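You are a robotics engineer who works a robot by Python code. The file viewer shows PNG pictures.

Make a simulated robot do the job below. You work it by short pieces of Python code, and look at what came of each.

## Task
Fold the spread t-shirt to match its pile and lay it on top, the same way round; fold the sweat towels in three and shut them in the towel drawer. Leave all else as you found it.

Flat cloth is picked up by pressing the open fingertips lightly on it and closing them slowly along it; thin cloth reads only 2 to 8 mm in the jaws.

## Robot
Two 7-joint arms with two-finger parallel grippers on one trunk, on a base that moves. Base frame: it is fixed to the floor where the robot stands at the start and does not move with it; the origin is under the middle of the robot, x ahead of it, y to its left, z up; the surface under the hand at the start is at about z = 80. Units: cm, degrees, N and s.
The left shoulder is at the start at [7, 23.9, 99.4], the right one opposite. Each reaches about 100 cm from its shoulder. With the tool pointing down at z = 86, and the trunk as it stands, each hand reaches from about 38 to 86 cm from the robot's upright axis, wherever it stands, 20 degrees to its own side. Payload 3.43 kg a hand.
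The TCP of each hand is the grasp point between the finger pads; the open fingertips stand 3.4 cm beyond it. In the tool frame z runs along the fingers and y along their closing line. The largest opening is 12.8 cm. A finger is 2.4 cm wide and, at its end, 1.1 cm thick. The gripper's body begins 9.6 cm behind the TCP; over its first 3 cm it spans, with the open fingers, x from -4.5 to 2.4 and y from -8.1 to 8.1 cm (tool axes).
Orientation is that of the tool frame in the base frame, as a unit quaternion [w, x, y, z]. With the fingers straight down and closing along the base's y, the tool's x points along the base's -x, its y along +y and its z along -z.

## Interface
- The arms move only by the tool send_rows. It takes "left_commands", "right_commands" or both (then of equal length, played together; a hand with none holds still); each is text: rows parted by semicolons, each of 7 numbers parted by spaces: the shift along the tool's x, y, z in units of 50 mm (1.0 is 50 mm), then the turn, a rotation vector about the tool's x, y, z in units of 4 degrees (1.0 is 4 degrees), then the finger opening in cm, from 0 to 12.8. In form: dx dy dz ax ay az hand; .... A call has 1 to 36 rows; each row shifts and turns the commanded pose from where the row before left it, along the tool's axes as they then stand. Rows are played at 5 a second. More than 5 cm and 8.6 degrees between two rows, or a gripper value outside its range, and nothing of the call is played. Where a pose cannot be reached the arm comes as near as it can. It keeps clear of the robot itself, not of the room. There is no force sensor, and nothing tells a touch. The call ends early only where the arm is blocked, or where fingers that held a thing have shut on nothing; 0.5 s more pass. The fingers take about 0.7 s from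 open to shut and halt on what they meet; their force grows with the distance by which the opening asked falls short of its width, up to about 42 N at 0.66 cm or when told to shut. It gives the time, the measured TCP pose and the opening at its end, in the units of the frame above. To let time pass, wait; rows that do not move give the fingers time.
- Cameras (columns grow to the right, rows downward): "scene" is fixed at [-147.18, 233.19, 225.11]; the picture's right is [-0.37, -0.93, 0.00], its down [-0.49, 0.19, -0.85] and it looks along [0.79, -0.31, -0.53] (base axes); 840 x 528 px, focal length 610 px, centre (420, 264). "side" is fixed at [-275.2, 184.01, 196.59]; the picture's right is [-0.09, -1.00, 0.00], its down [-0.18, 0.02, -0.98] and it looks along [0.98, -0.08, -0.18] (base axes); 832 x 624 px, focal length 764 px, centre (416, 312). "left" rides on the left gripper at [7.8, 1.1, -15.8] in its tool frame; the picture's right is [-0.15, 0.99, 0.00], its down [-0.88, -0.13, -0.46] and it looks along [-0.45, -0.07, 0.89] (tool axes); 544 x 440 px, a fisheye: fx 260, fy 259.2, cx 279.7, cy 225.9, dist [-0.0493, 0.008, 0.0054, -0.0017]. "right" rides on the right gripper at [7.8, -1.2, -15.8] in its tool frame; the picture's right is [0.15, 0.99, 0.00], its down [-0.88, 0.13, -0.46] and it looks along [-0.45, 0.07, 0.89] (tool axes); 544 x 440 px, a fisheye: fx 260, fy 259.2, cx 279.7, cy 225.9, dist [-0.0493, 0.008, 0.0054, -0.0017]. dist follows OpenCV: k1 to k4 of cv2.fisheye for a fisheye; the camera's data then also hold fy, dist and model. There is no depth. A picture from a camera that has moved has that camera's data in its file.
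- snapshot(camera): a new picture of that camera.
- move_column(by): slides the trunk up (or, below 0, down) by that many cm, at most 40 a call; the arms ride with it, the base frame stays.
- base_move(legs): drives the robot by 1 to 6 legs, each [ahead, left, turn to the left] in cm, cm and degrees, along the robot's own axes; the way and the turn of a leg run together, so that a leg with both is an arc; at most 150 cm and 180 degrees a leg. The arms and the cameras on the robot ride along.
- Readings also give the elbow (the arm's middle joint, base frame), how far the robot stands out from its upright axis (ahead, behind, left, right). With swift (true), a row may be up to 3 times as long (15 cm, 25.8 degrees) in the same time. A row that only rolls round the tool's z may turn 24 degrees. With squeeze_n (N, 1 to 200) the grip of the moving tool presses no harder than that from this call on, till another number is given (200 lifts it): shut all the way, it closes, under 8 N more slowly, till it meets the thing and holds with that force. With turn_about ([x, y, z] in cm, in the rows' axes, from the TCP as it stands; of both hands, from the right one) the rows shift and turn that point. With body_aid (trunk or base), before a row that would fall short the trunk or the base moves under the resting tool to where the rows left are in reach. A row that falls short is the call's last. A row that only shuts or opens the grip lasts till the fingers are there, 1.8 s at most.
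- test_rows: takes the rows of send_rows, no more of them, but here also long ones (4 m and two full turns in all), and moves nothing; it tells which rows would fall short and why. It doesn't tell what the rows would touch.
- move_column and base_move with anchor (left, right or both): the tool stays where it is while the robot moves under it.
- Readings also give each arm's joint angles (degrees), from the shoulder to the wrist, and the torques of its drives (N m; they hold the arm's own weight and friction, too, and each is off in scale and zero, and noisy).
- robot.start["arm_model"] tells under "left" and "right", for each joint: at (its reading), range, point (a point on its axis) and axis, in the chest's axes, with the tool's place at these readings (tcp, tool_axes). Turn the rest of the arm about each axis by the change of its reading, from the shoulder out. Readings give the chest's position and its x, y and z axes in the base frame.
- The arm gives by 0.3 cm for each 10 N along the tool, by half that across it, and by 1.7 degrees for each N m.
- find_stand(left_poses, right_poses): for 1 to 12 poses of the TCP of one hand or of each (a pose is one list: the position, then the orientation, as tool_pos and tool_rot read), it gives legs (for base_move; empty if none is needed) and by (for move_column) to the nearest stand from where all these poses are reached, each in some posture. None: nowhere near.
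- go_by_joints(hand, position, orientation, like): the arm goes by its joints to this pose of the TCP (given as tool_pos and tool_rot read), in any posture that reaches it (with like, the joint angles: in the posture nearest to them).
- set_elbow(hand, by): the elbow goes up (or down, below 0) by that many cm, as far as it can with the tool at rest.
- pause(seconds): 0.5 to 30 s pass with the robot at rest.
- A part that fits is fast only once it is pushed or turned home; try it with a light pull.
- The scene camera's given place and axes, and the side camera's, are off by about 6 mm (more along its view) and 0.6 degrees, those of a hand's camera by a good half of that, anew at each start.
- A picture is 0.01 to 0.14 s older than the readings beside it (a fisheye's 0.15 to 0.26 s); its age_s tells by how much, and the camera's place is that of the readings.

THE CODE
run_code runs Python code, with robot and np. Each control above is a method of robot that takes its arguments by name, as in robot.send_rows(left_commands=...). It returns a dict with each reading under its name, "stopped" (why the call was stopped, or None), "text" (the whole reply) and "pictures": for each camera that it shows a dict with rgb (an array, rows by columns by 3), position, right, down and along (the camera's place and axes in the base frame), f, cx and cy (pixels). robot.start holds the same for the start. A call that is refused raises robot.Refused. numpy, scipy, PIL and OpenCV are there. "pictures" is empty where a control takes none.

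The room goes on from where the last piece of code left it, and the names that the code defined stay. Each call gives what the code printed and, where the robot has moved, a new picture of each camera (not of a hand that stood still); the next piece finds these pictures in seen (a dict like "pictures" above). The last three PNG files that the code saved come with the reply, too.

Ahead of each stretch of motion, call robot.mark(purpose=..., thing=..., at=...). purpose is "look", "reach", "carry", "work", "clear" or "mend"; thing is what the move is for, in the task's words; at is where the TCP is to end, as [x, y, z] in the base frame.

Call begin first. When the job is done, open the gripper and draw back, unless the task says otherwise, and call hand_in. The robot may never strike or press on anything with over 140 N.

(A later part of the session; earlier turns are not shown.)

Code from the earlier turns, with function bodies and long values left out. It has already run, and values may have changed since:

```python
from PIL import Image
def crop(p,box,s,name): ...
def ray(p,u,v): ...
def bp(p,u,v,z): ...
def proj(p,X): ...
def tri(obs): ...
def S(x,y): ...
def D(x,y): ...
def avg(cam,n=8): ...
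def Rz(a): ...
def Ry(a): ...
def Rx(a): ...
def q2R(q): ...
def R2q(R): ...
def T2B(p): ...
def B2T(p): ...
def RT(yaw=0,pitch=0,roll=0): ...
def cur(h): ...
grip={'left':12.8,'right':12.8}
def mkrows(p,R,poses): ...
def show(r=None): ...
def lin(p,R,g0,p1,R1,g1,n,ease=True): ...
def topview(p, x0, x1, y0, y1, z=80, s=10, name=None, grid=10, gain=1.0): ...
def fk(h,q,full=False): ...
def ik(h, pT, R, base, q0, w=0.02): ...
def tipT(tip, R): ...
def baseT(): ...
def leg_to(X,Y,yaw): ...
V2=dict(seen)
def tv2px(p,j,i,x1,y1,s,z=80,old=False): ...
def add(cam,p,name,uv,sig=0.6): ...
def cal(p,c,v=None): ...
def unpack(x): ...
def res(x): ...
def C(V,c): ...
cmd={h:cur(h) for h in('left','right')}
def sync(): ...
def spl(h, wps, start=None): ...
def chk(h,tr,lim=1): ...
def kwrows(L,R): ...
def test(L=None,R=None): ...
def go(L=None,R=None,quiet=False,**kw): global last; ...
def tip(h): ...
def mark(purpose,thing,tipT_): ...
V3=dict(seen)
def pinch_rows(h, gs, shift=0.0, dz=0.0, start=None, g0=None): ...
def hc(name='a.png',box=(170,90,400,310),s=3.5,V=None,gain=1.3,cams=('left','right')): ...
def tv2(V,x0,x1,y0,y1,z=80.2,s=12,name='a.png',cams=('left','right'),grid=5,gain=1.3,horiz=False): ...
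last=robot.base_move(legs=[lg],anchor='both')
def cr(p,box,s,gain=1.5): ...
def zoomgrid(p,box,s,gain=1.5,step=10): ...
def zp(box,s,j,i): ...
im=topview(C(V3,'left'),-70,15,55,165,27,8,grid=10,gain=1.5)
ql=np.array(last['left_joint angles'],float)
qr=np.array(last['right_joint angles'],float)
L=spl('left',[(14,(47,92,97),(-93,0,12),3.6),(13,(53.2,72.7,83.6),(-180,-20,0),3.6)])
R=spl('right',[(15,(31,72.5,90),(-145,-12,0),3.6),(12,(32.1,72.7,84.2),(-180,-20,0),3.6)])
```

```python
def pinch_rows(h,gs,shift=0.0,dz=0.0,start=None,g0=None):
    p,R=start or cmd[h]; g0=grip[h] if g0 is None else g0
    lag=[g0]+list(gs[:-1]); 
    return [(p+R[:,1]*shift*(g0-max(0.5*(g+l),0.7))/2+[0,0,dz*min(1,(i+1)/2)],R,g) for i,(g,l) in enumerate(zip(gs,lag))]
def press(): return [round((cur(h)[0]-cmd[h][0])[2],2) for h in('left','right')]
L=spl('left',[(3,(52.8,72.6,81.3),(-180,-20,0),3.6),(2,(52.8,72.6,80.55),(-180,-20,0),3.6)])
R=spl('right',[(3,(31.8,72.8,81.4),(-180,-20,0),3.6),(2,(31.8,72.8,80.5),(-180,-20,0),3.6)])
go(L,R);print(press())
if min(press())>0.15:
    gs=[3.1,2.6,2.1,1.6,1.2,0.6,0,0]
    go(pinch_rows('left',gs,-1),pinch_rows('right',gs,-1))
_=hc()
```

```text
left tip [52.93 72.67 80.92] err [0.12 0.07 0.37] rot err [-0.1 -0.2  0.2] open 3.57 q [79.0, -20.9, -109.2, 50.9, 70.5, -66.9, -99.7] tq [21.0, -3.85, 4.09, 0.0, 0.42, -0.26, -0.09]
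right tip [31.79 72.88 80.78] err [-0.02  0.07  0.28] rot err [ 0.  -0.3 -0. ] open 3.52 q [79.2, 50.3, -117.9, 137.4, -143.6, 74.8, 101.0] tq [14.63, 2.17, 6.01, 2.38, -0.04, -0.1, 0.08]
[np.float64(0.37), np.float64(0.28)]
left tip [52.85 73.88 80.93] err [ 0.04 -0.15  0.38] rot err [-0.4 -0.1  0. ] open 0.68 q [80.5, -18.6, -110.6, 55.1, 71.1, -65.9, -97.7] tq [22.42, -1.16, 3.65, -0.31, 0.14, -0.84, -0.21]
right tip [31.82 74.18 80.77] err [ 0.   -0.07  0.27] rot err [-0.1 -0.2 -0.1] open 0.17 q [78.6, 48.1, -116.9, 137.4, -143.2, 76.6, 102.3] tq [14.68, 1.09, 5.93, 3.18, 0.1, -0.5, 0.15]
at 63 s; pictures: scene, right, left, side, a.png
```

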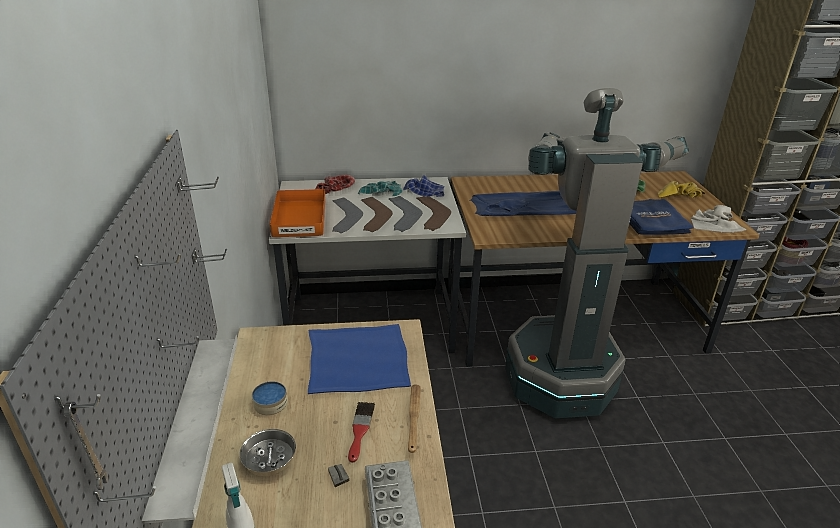

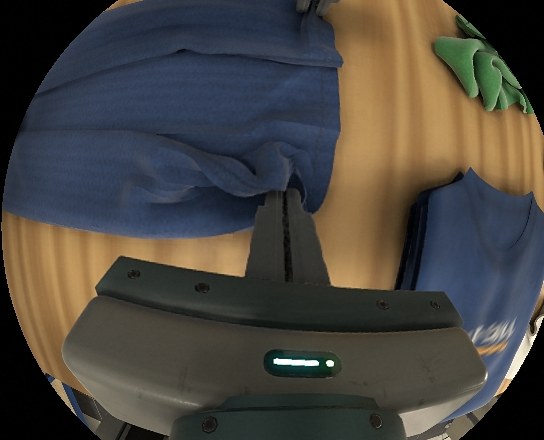

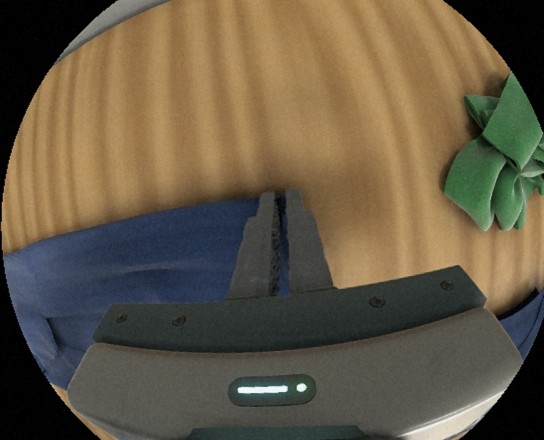

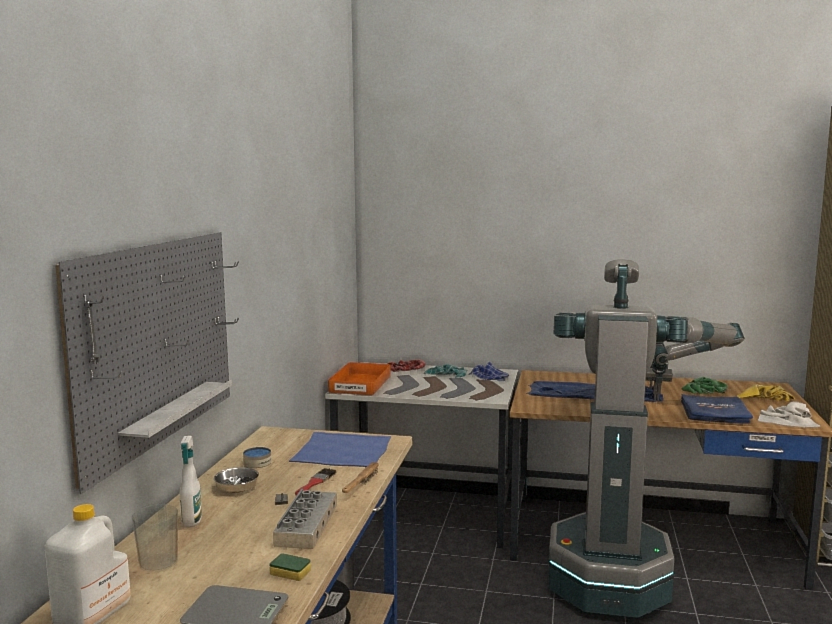

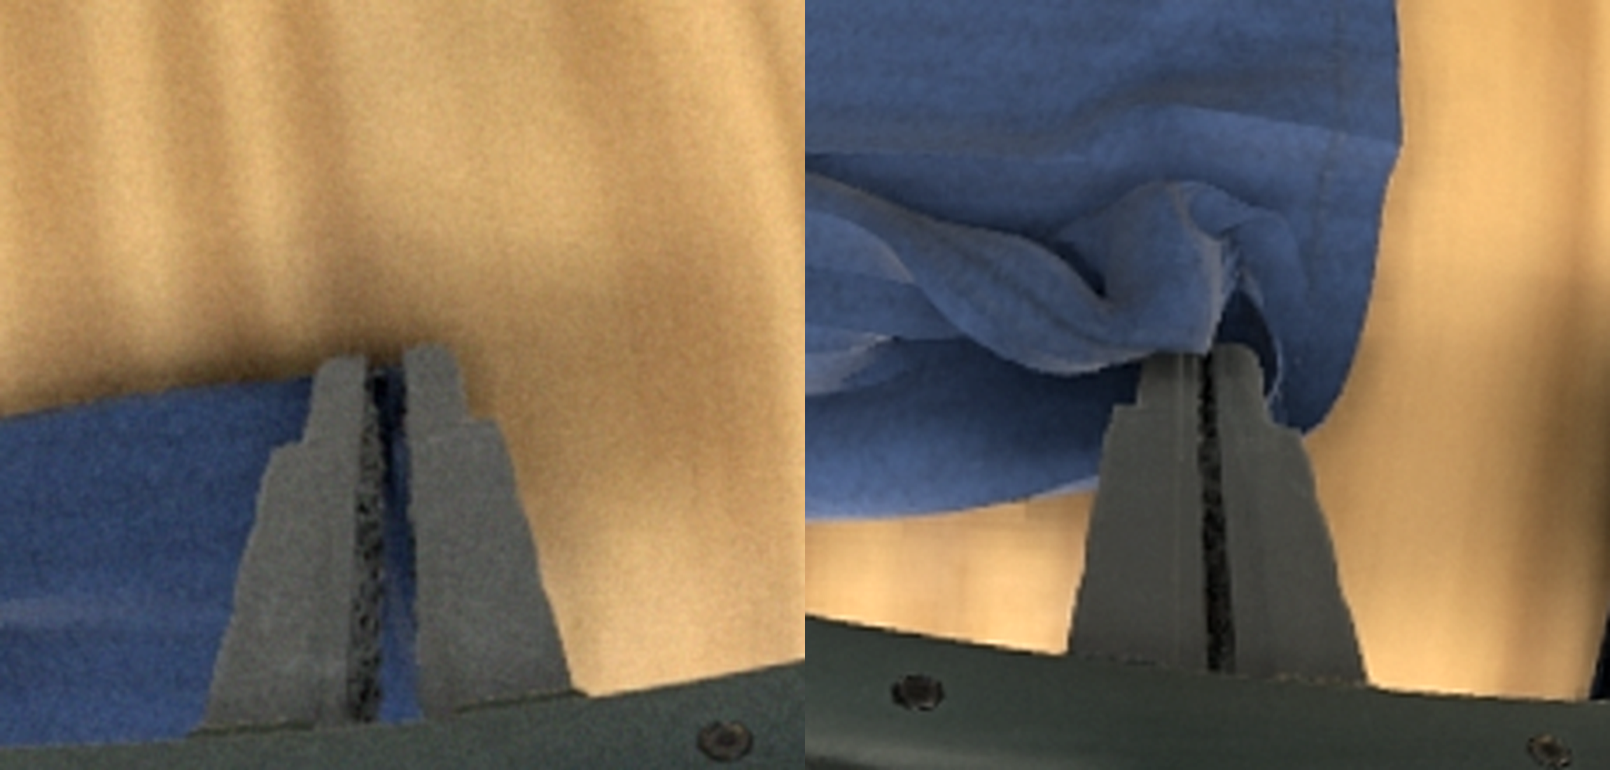

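```python
mark('work','t-shirt hem',(52,134,83))
L=spl('left',[(5,(52.8,78,85.5),(-180,-19,2),0)])
R=spl('right',[(5,(31.0,78.2,85.5),(-180,-19,2),0)])
go(L,R)
_=hc(box=(130,0,430,300),s=2.8)
```

```text
left tip [52.87 78.01 85.45] err [ 0.07  0.01 -0.05] rot err [ 0.1 -0.  -0. ] open 0.68 q [85.7, -10.2, -107.9, 68.5, 72.4, -67.8, -95.2] tq [29.36, -1.95, 8.3, -0.93, -0.39, 0.0, -0.17]
right tip [31.02 78.18 85.48] err [ 0.03 -0.03 -0.01] rot err [0.3 0.1 0.1] open 0.17 q [83.1, 40.7, -113.0, 141.0, -133.3, 84.5, 108.0] tq [20.52, 1.17, 8.36, 3.64, -0.46, 0.41, 0.08]
at 65 s; pictures: scene, right, left, side, a.png
```

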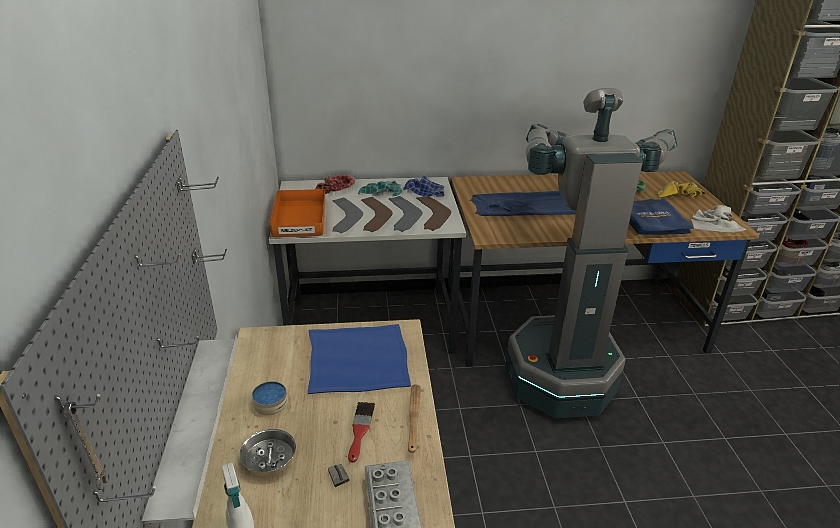

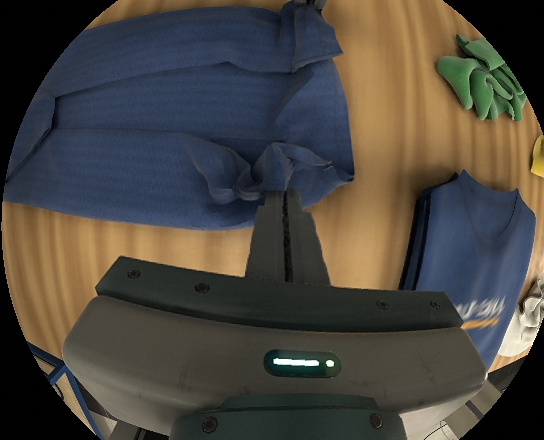

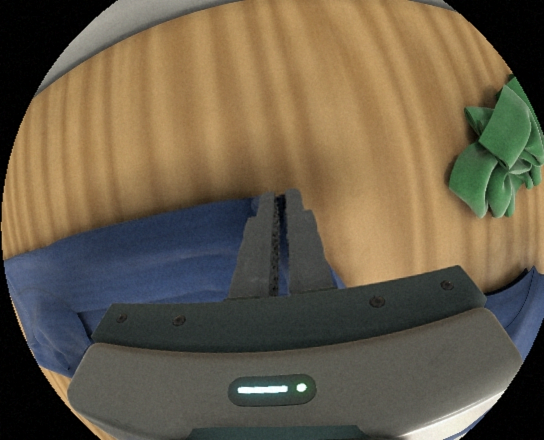

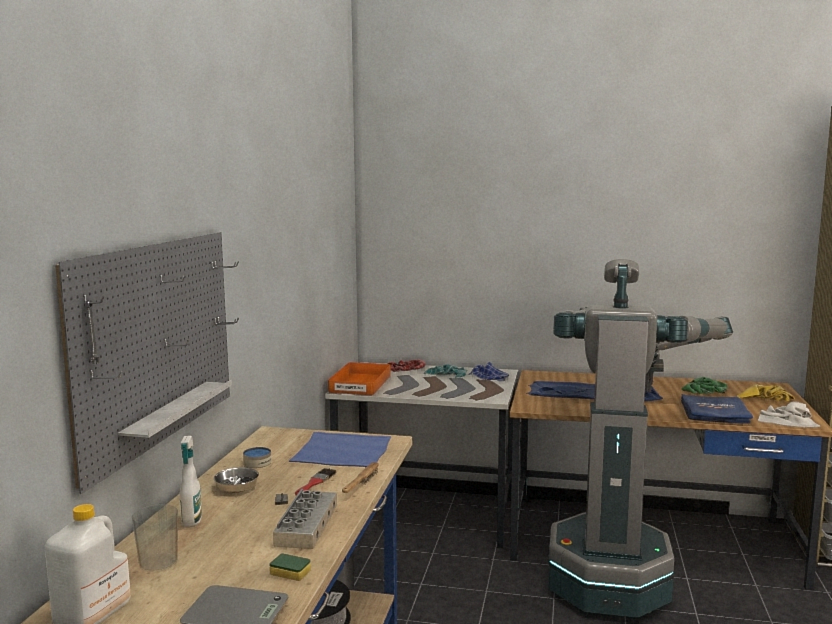

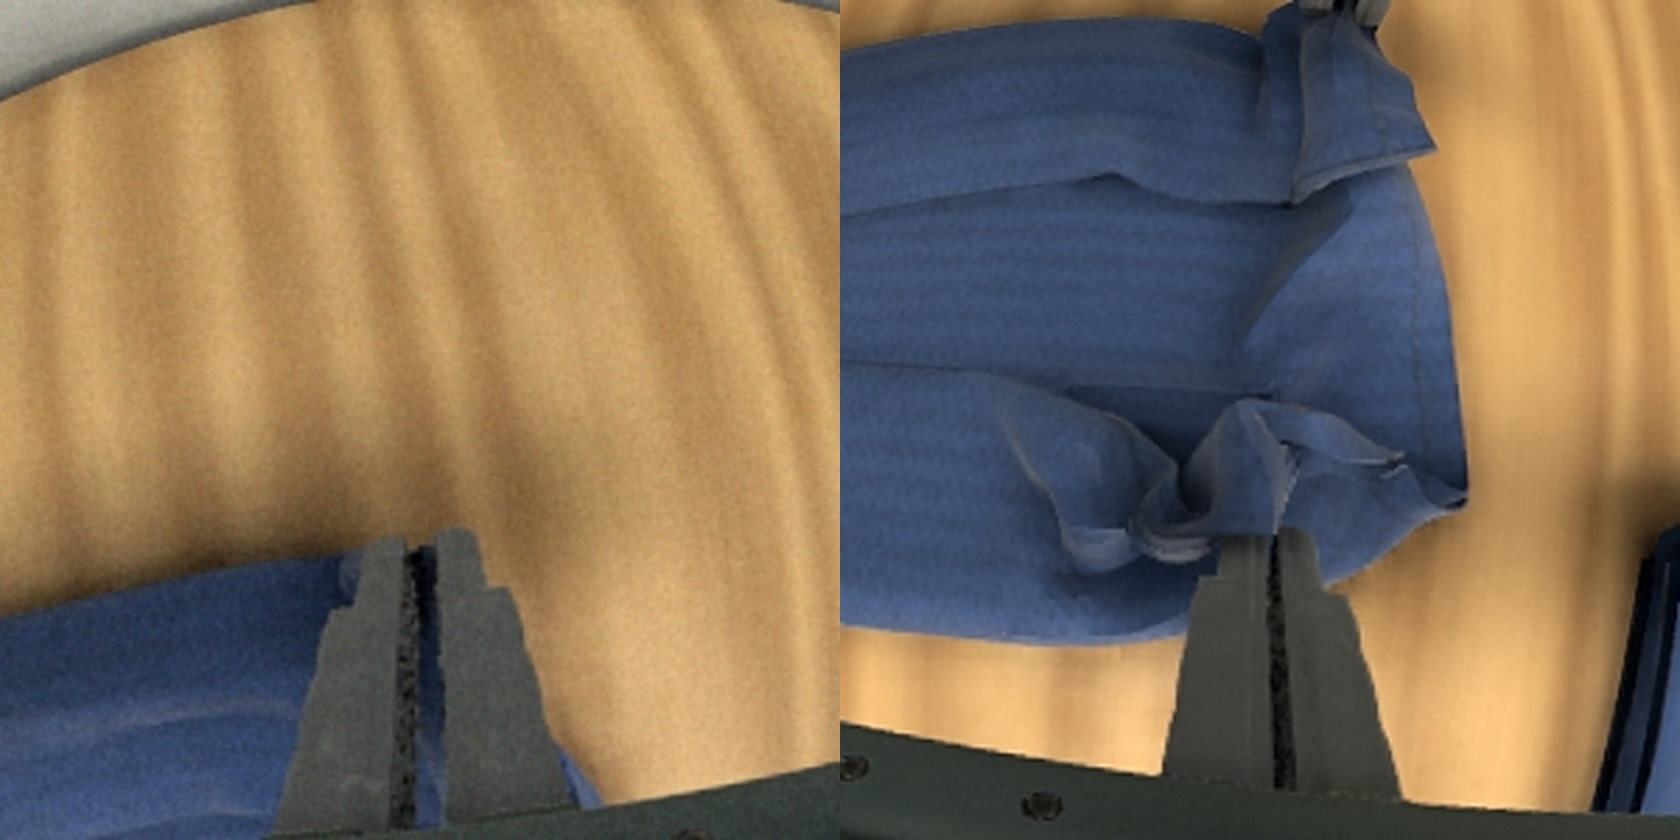

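```python
R=spl('right',[(4,(35.5,73.5,85),(-180,-27,0),0),(4,(40,70.8,82.6),(-180,-34,-10),0)])
if test(None,R):
    mark('mend','t-shirt near flap corner',(40,70.8,82.6))
    go(None,R)
    Va={c:avg(c,2) for c in('left','right')}
    Image.fromarray(cr(Va['right'],(100,60,400,300),4,1.7)).save('a.png')
    _=topview(C(Va,'right'),22,56,62,100,80.6,25,'b.png',grid=5,gain=1.6)
```

```text
right 8 rows, max step [1.9 3.7]
every row is in reach
right tip [40.03 70.85 82.51] err [ 0.03  0.04 -0.1 ] rot err [ 0.  -0.1  0.2] open 0.17 q [78.5, 60.0, -117.0, 131.5, -159.2, 56.0, 95.4] tq [16.74, 4.14, 8.93, 2.87, -0.81, 0.15, 0.08]
at 67 s; pictures: scene, right, side, a.png, b.png
```

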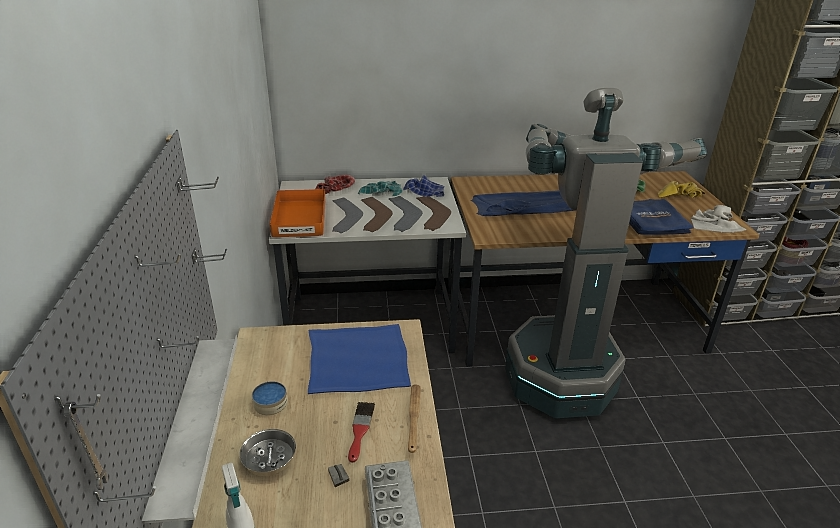

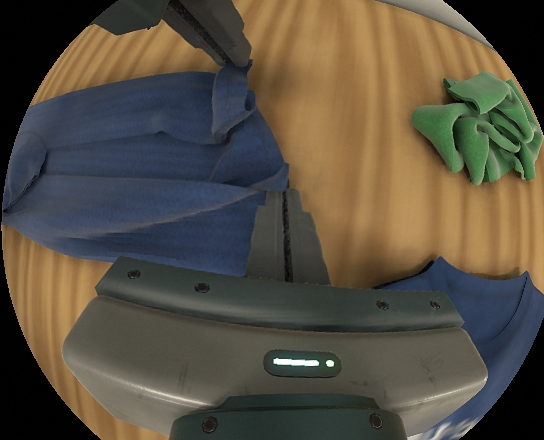

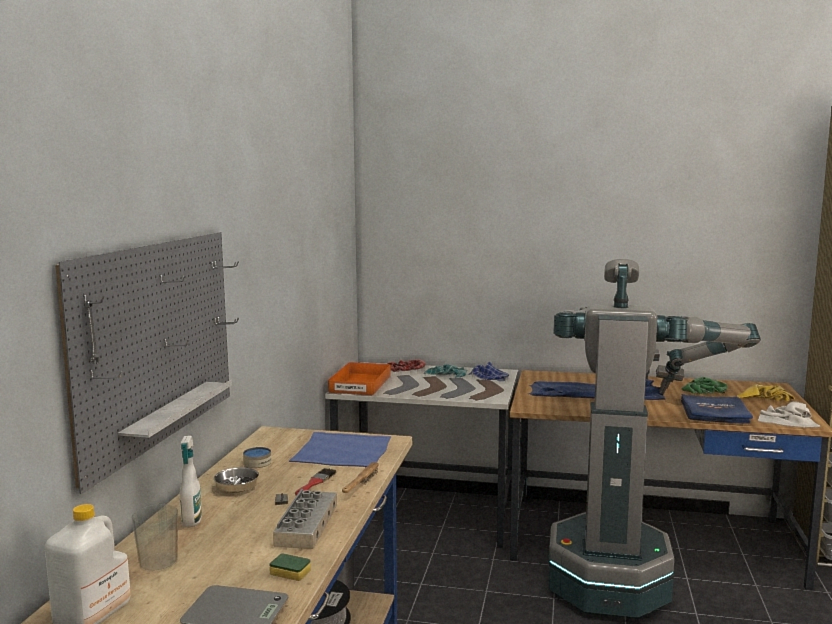

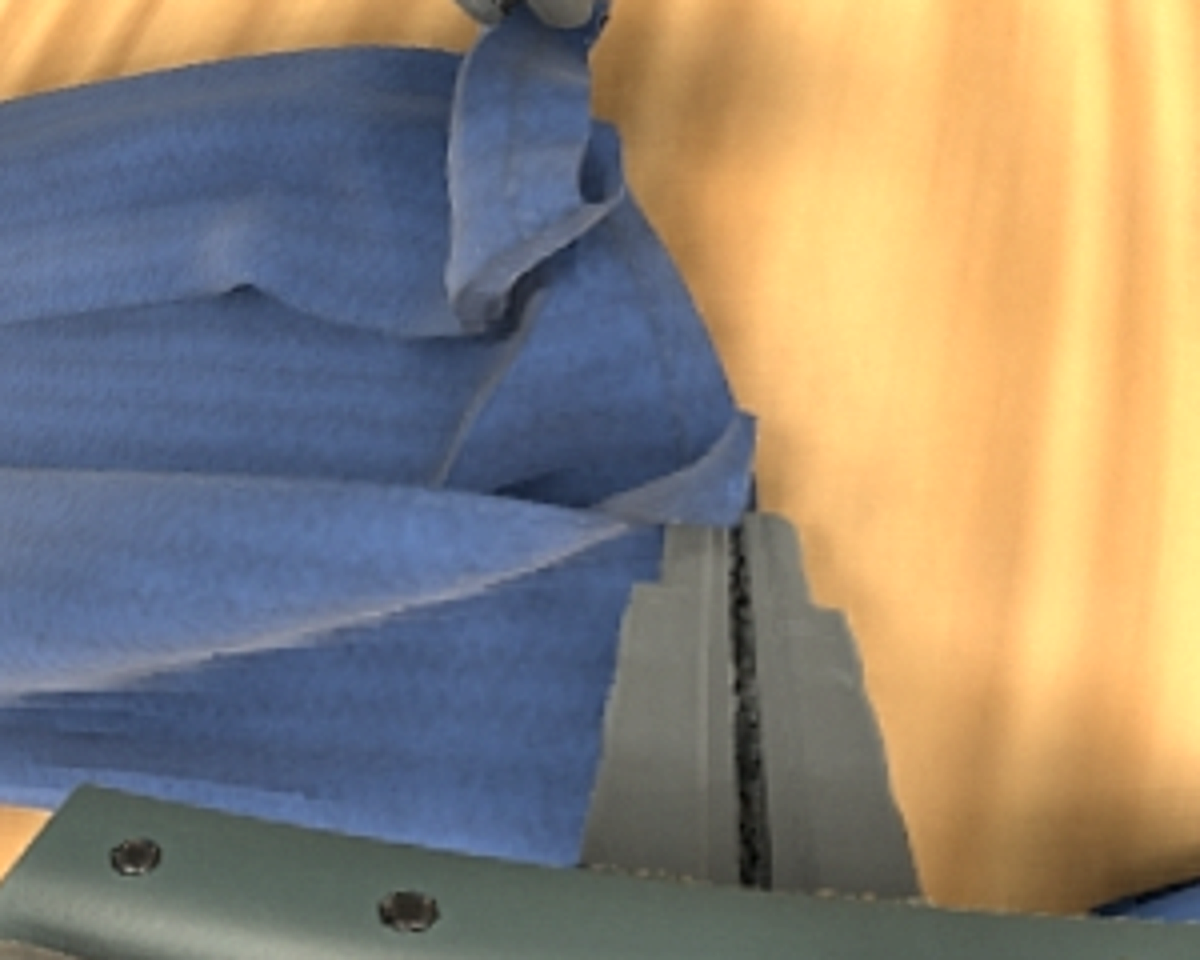

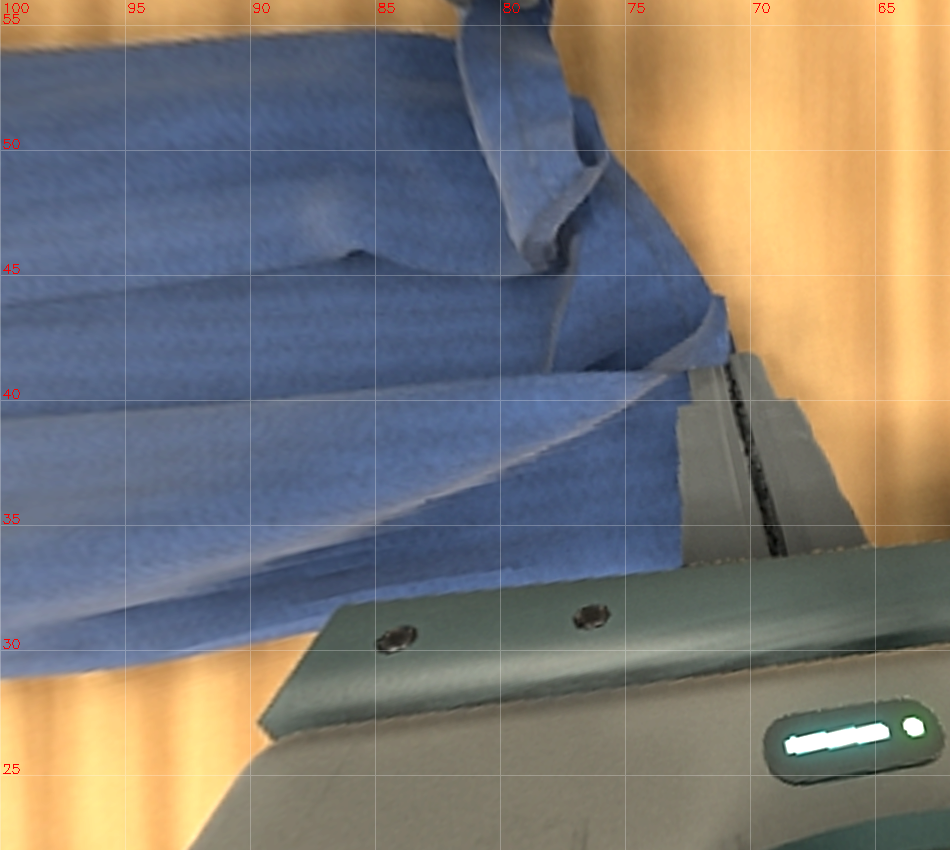

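```python
R=spl('right',[(4,(35,71.5,86.5),(-180,-14,-3),0),(3,(28,71.5,87.5),(-180,4,0),0),(4,(21.5,71.5,83.5),(-180,20,0),0)])
if test(None,R):
    mark('mend','t-shirt near flap corner',(21.5,71.5,83.5))
    go(None,R)
    Va={c:avg(c,2) for c in('left','right')}
    _=topview(C(Va,'right'),12,60,62,125,80.6,20,'b.png',grid=5,gain=1.6)
```

```text
right 11 rows, max step [2.2 6.4]
every row is in reach
right tip [21.5  71.53 83.46] err [-0.01  0.03 -0.03] rot err [-0.1 -0.2  0.2] open 0.17 q [89.9, 49.1, -120.6, 127.2, -89.1, 69.9, 75.0] tq [19.55, 0.71, 8.48, 2.18, 0.3, 0.41, 0.13]
at 70 s; pictures: scene, right, side, b.png
```

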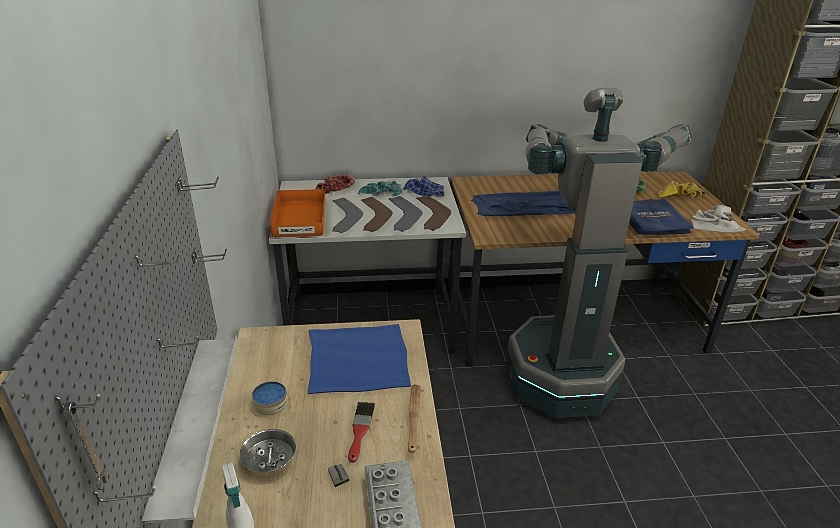

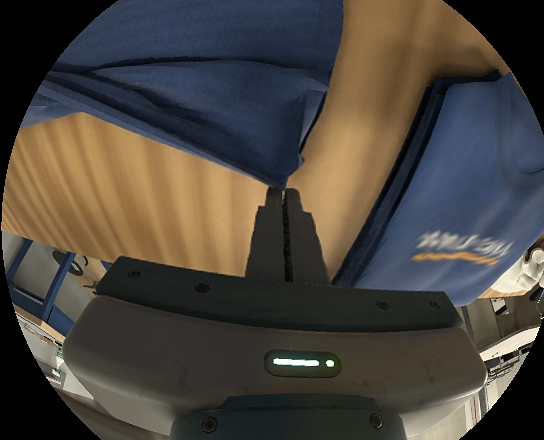

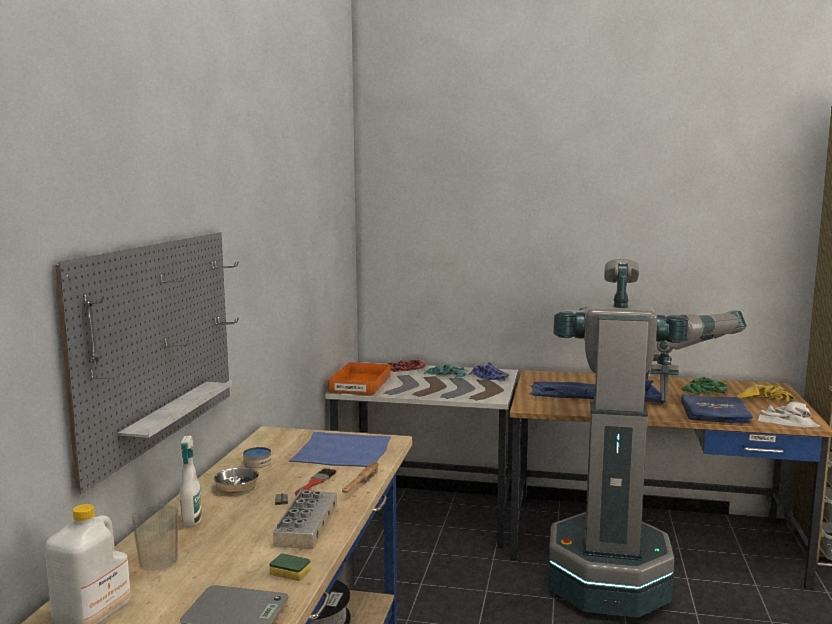

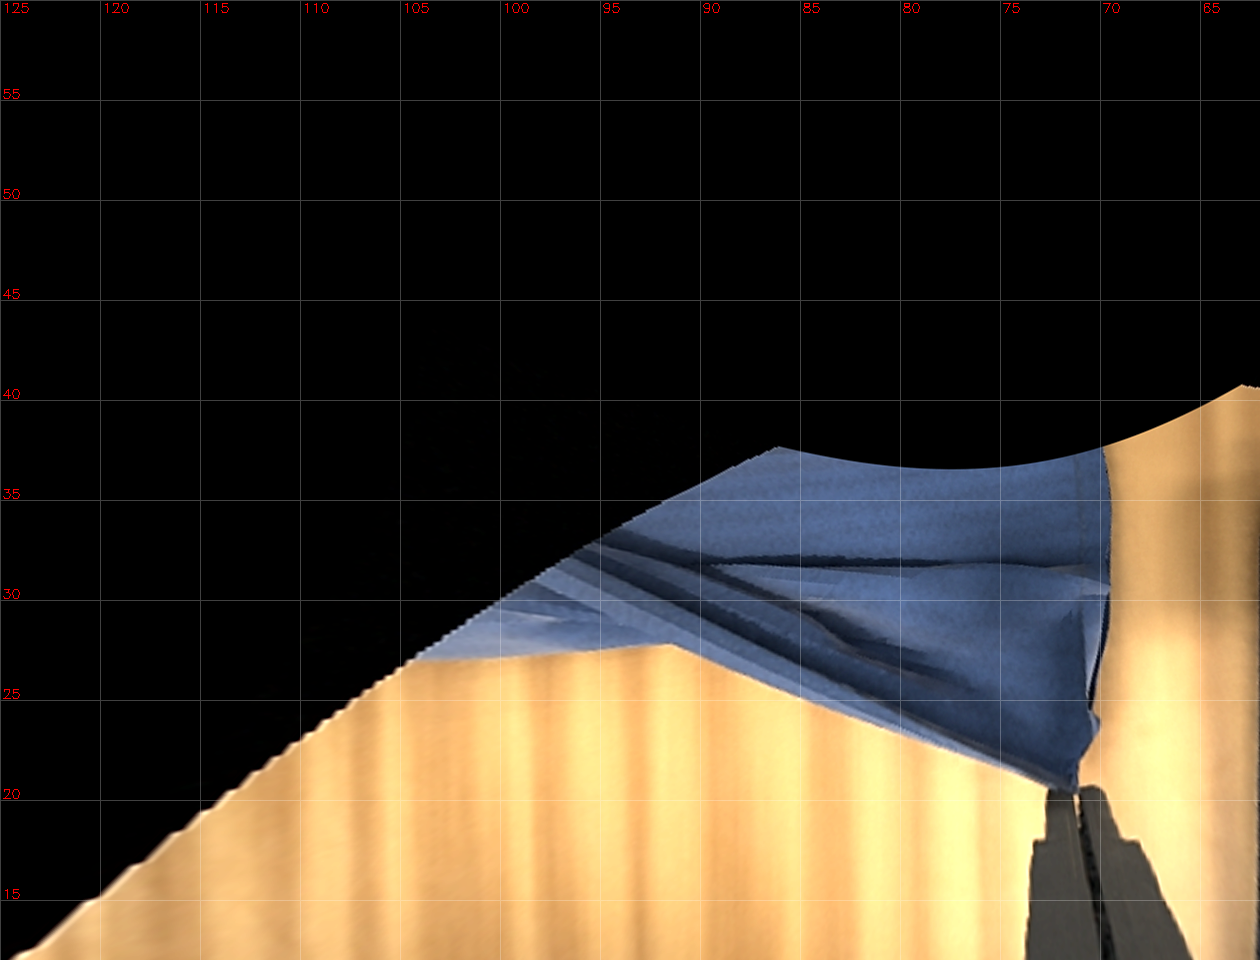

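```python
R=spl('right',[(4,(17.3,72.8,82.8),(-180,22,0),0)])
if test(None,R):
    go(None,R)
    Va={c:avg(c,2) for c in('left','right')}
    _=topview(C(Va,'right'),12,45,62,110,80.6,25,'b.png',grid=5,gain=1.6)
    Image.fromarray(cr(avg('scene',3),(450,170,600,240),9,1.4)).save('c.png')
```

```text
right 4 rows, max step [1.4 0.6]
every row is in reach
right tip [17.36 72.82 82.69] err [ 0.06  0.01 -0.11] rot err [ 0.4 -0.2  0.3] open 0.17 q [87.0, 48.3, -120.9, 131.5, -91.4, 69.0, 80.3] tq [18.5, 0.79, 7.66, 3.29, 0.29, 0.24, 0.11]
at 72 s; pictures: scene, right, side, b.png, c.png
```

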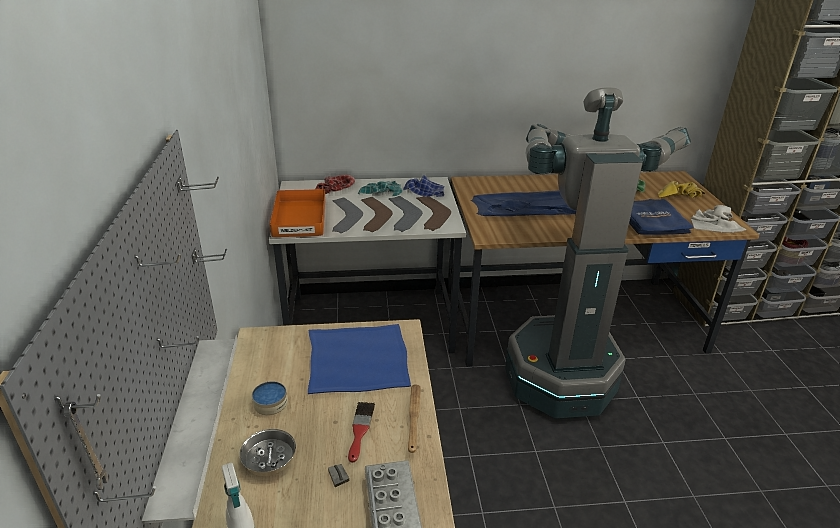

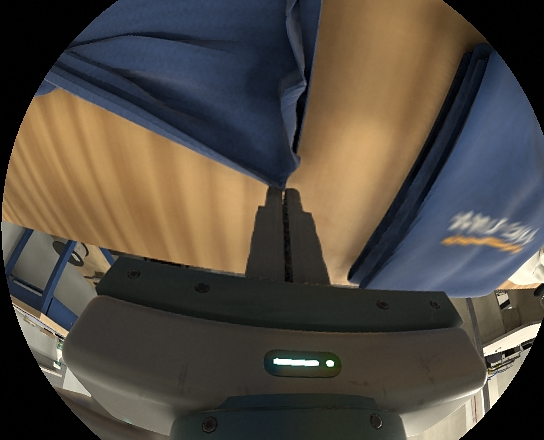

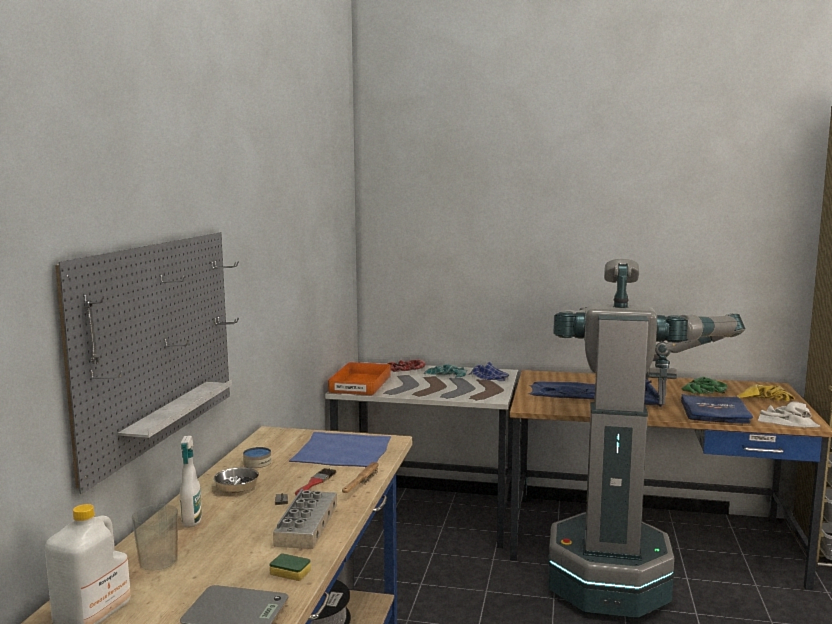

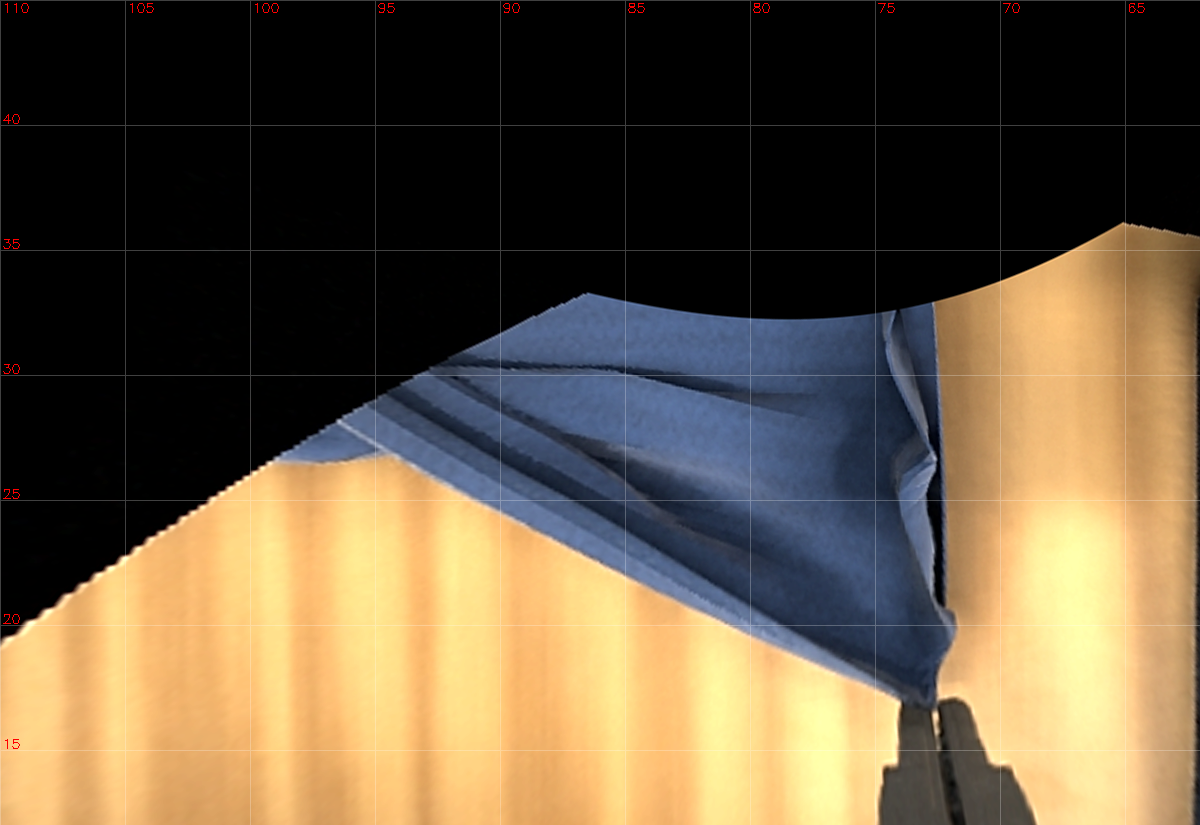

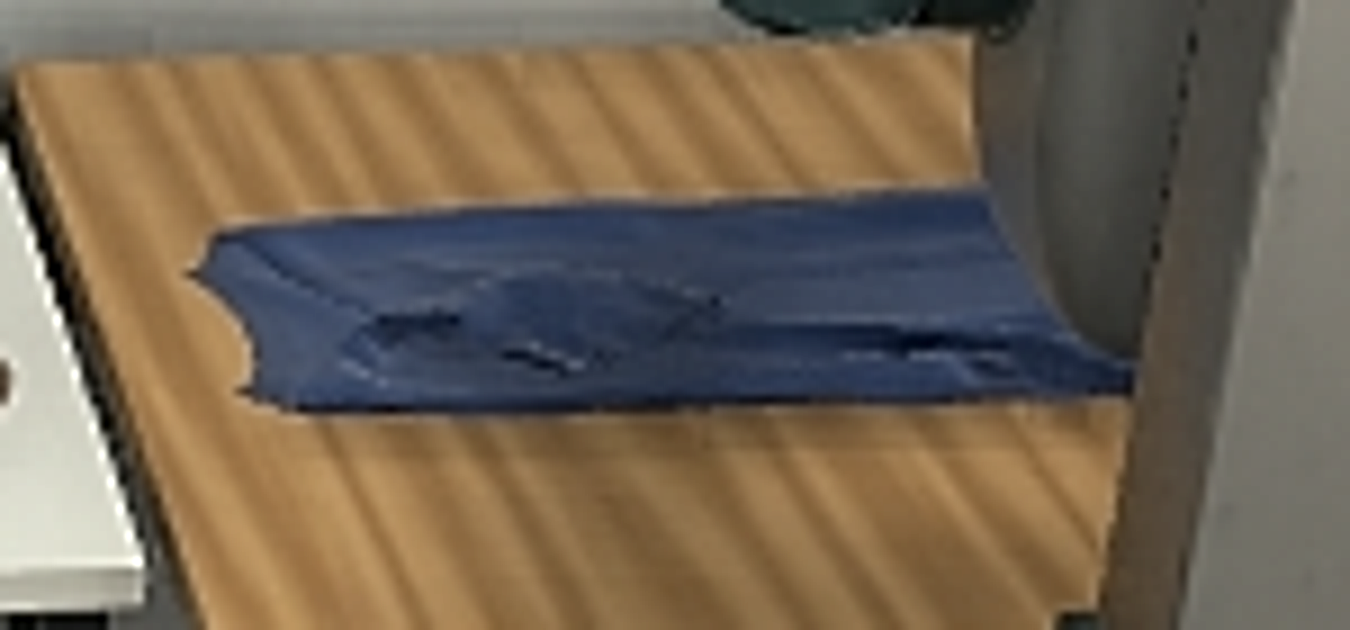

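```python
R=spl('right',[(3,(21,72.3,85.8),(-180,16,0),0),(3,(26.5,72,87.6),(-180,6,0),0),(3,(31,71.8,85.3),(-180,-4,0),0),(3,(33.3,71.6,82.8),(-180,-10,0),0)])
if test(None,R):
    mark('mend','t-shirt near flap corner',(33.3,71.6,82.8))
    go(None,R)
    Va={c:avg(c,2) for c in('left','right')}
    _=topview(C(Va,'right'),18,56,62,115,80.6,22,'b.png',grid=5,gain=1.6)
```

```text
right 12 rows, max step [1.9 3.5]
every row is in reach
right tip [33.38 71.68 82.73] err [ 0.07  0.07 -0.07] rot err [ 0.1 -0.1  0.2] open 0.17 q [90.0, 50.2, -120.6, 131.0, -122.3, 67.0, 90.0] tq [19.29, 0.36, 8.7, 2.29, -0.43, 0.16, 0.14]
at 75 s; pictures: scene, right, side, b.png
```

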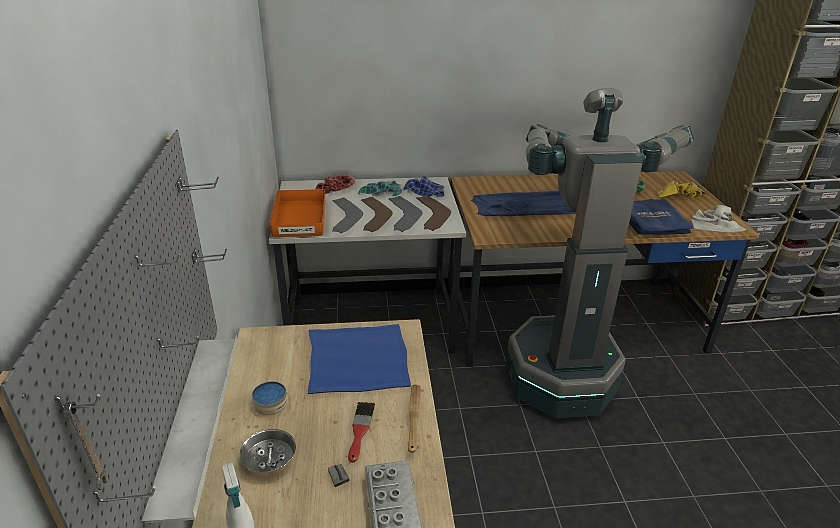

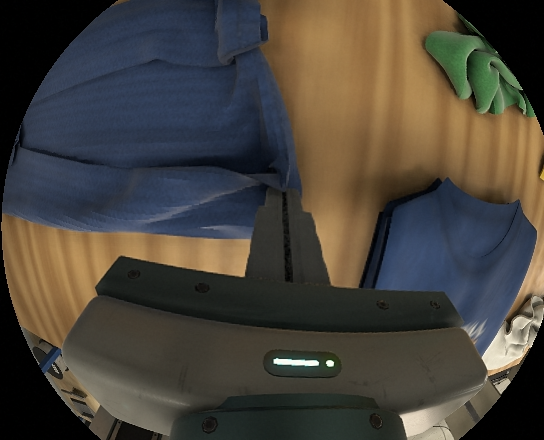

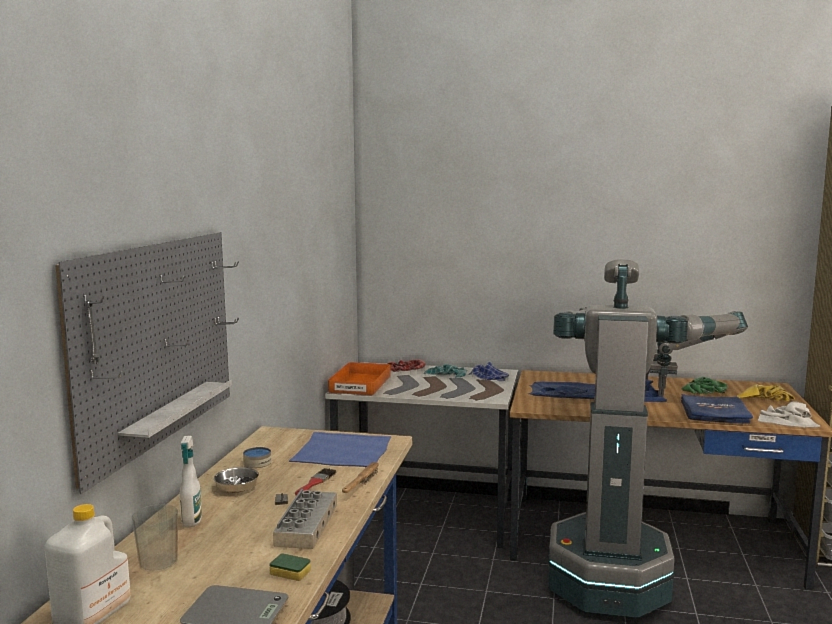

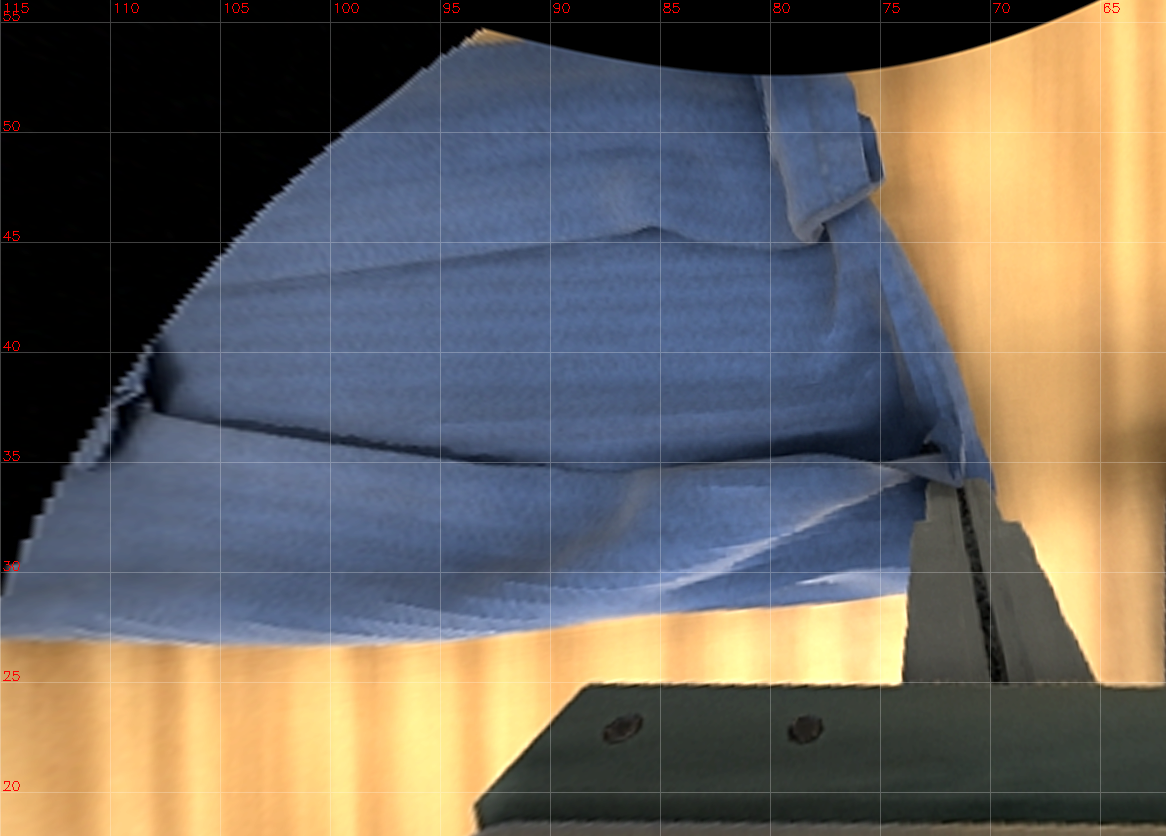

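```python
R=spl('right',[(3,(33.3,72.0,82.6),(-180,-10,0),3.6),(3,(32.5,72.5,85.5),(-180,-5,0),3.8),(2,(30.6,72.8,85.3),(-180,0,0),3.8)])
if test(None,R):
    mark('reach','t-shirt near hem corner',(30.5,72.8,80.3))
    go(None,R)
    Va={c:avg(c,2) for c in('left','right')}
    _=topview(C(Va,'right'),22,46,64,90,80.6,35,'b.png',grid=2,gain=1.7)
```

```text
right 8 rows, max step [1.3 2.8]
every row is in reach
right tip [30.7  72.86 85.23] err [ 0.09  0.06 -0.07] rot err [-0.  -0.1 -0. ] open 3.87 q [93.7, 48.2, -119.0, 129.6, -105.9, 68.4, 84.5] tq [20.7, -0.91, 8.69, 1.43, -0.15, 0.31, 0.11]
at 78 s; pictures: scene, right, side, b.png
```

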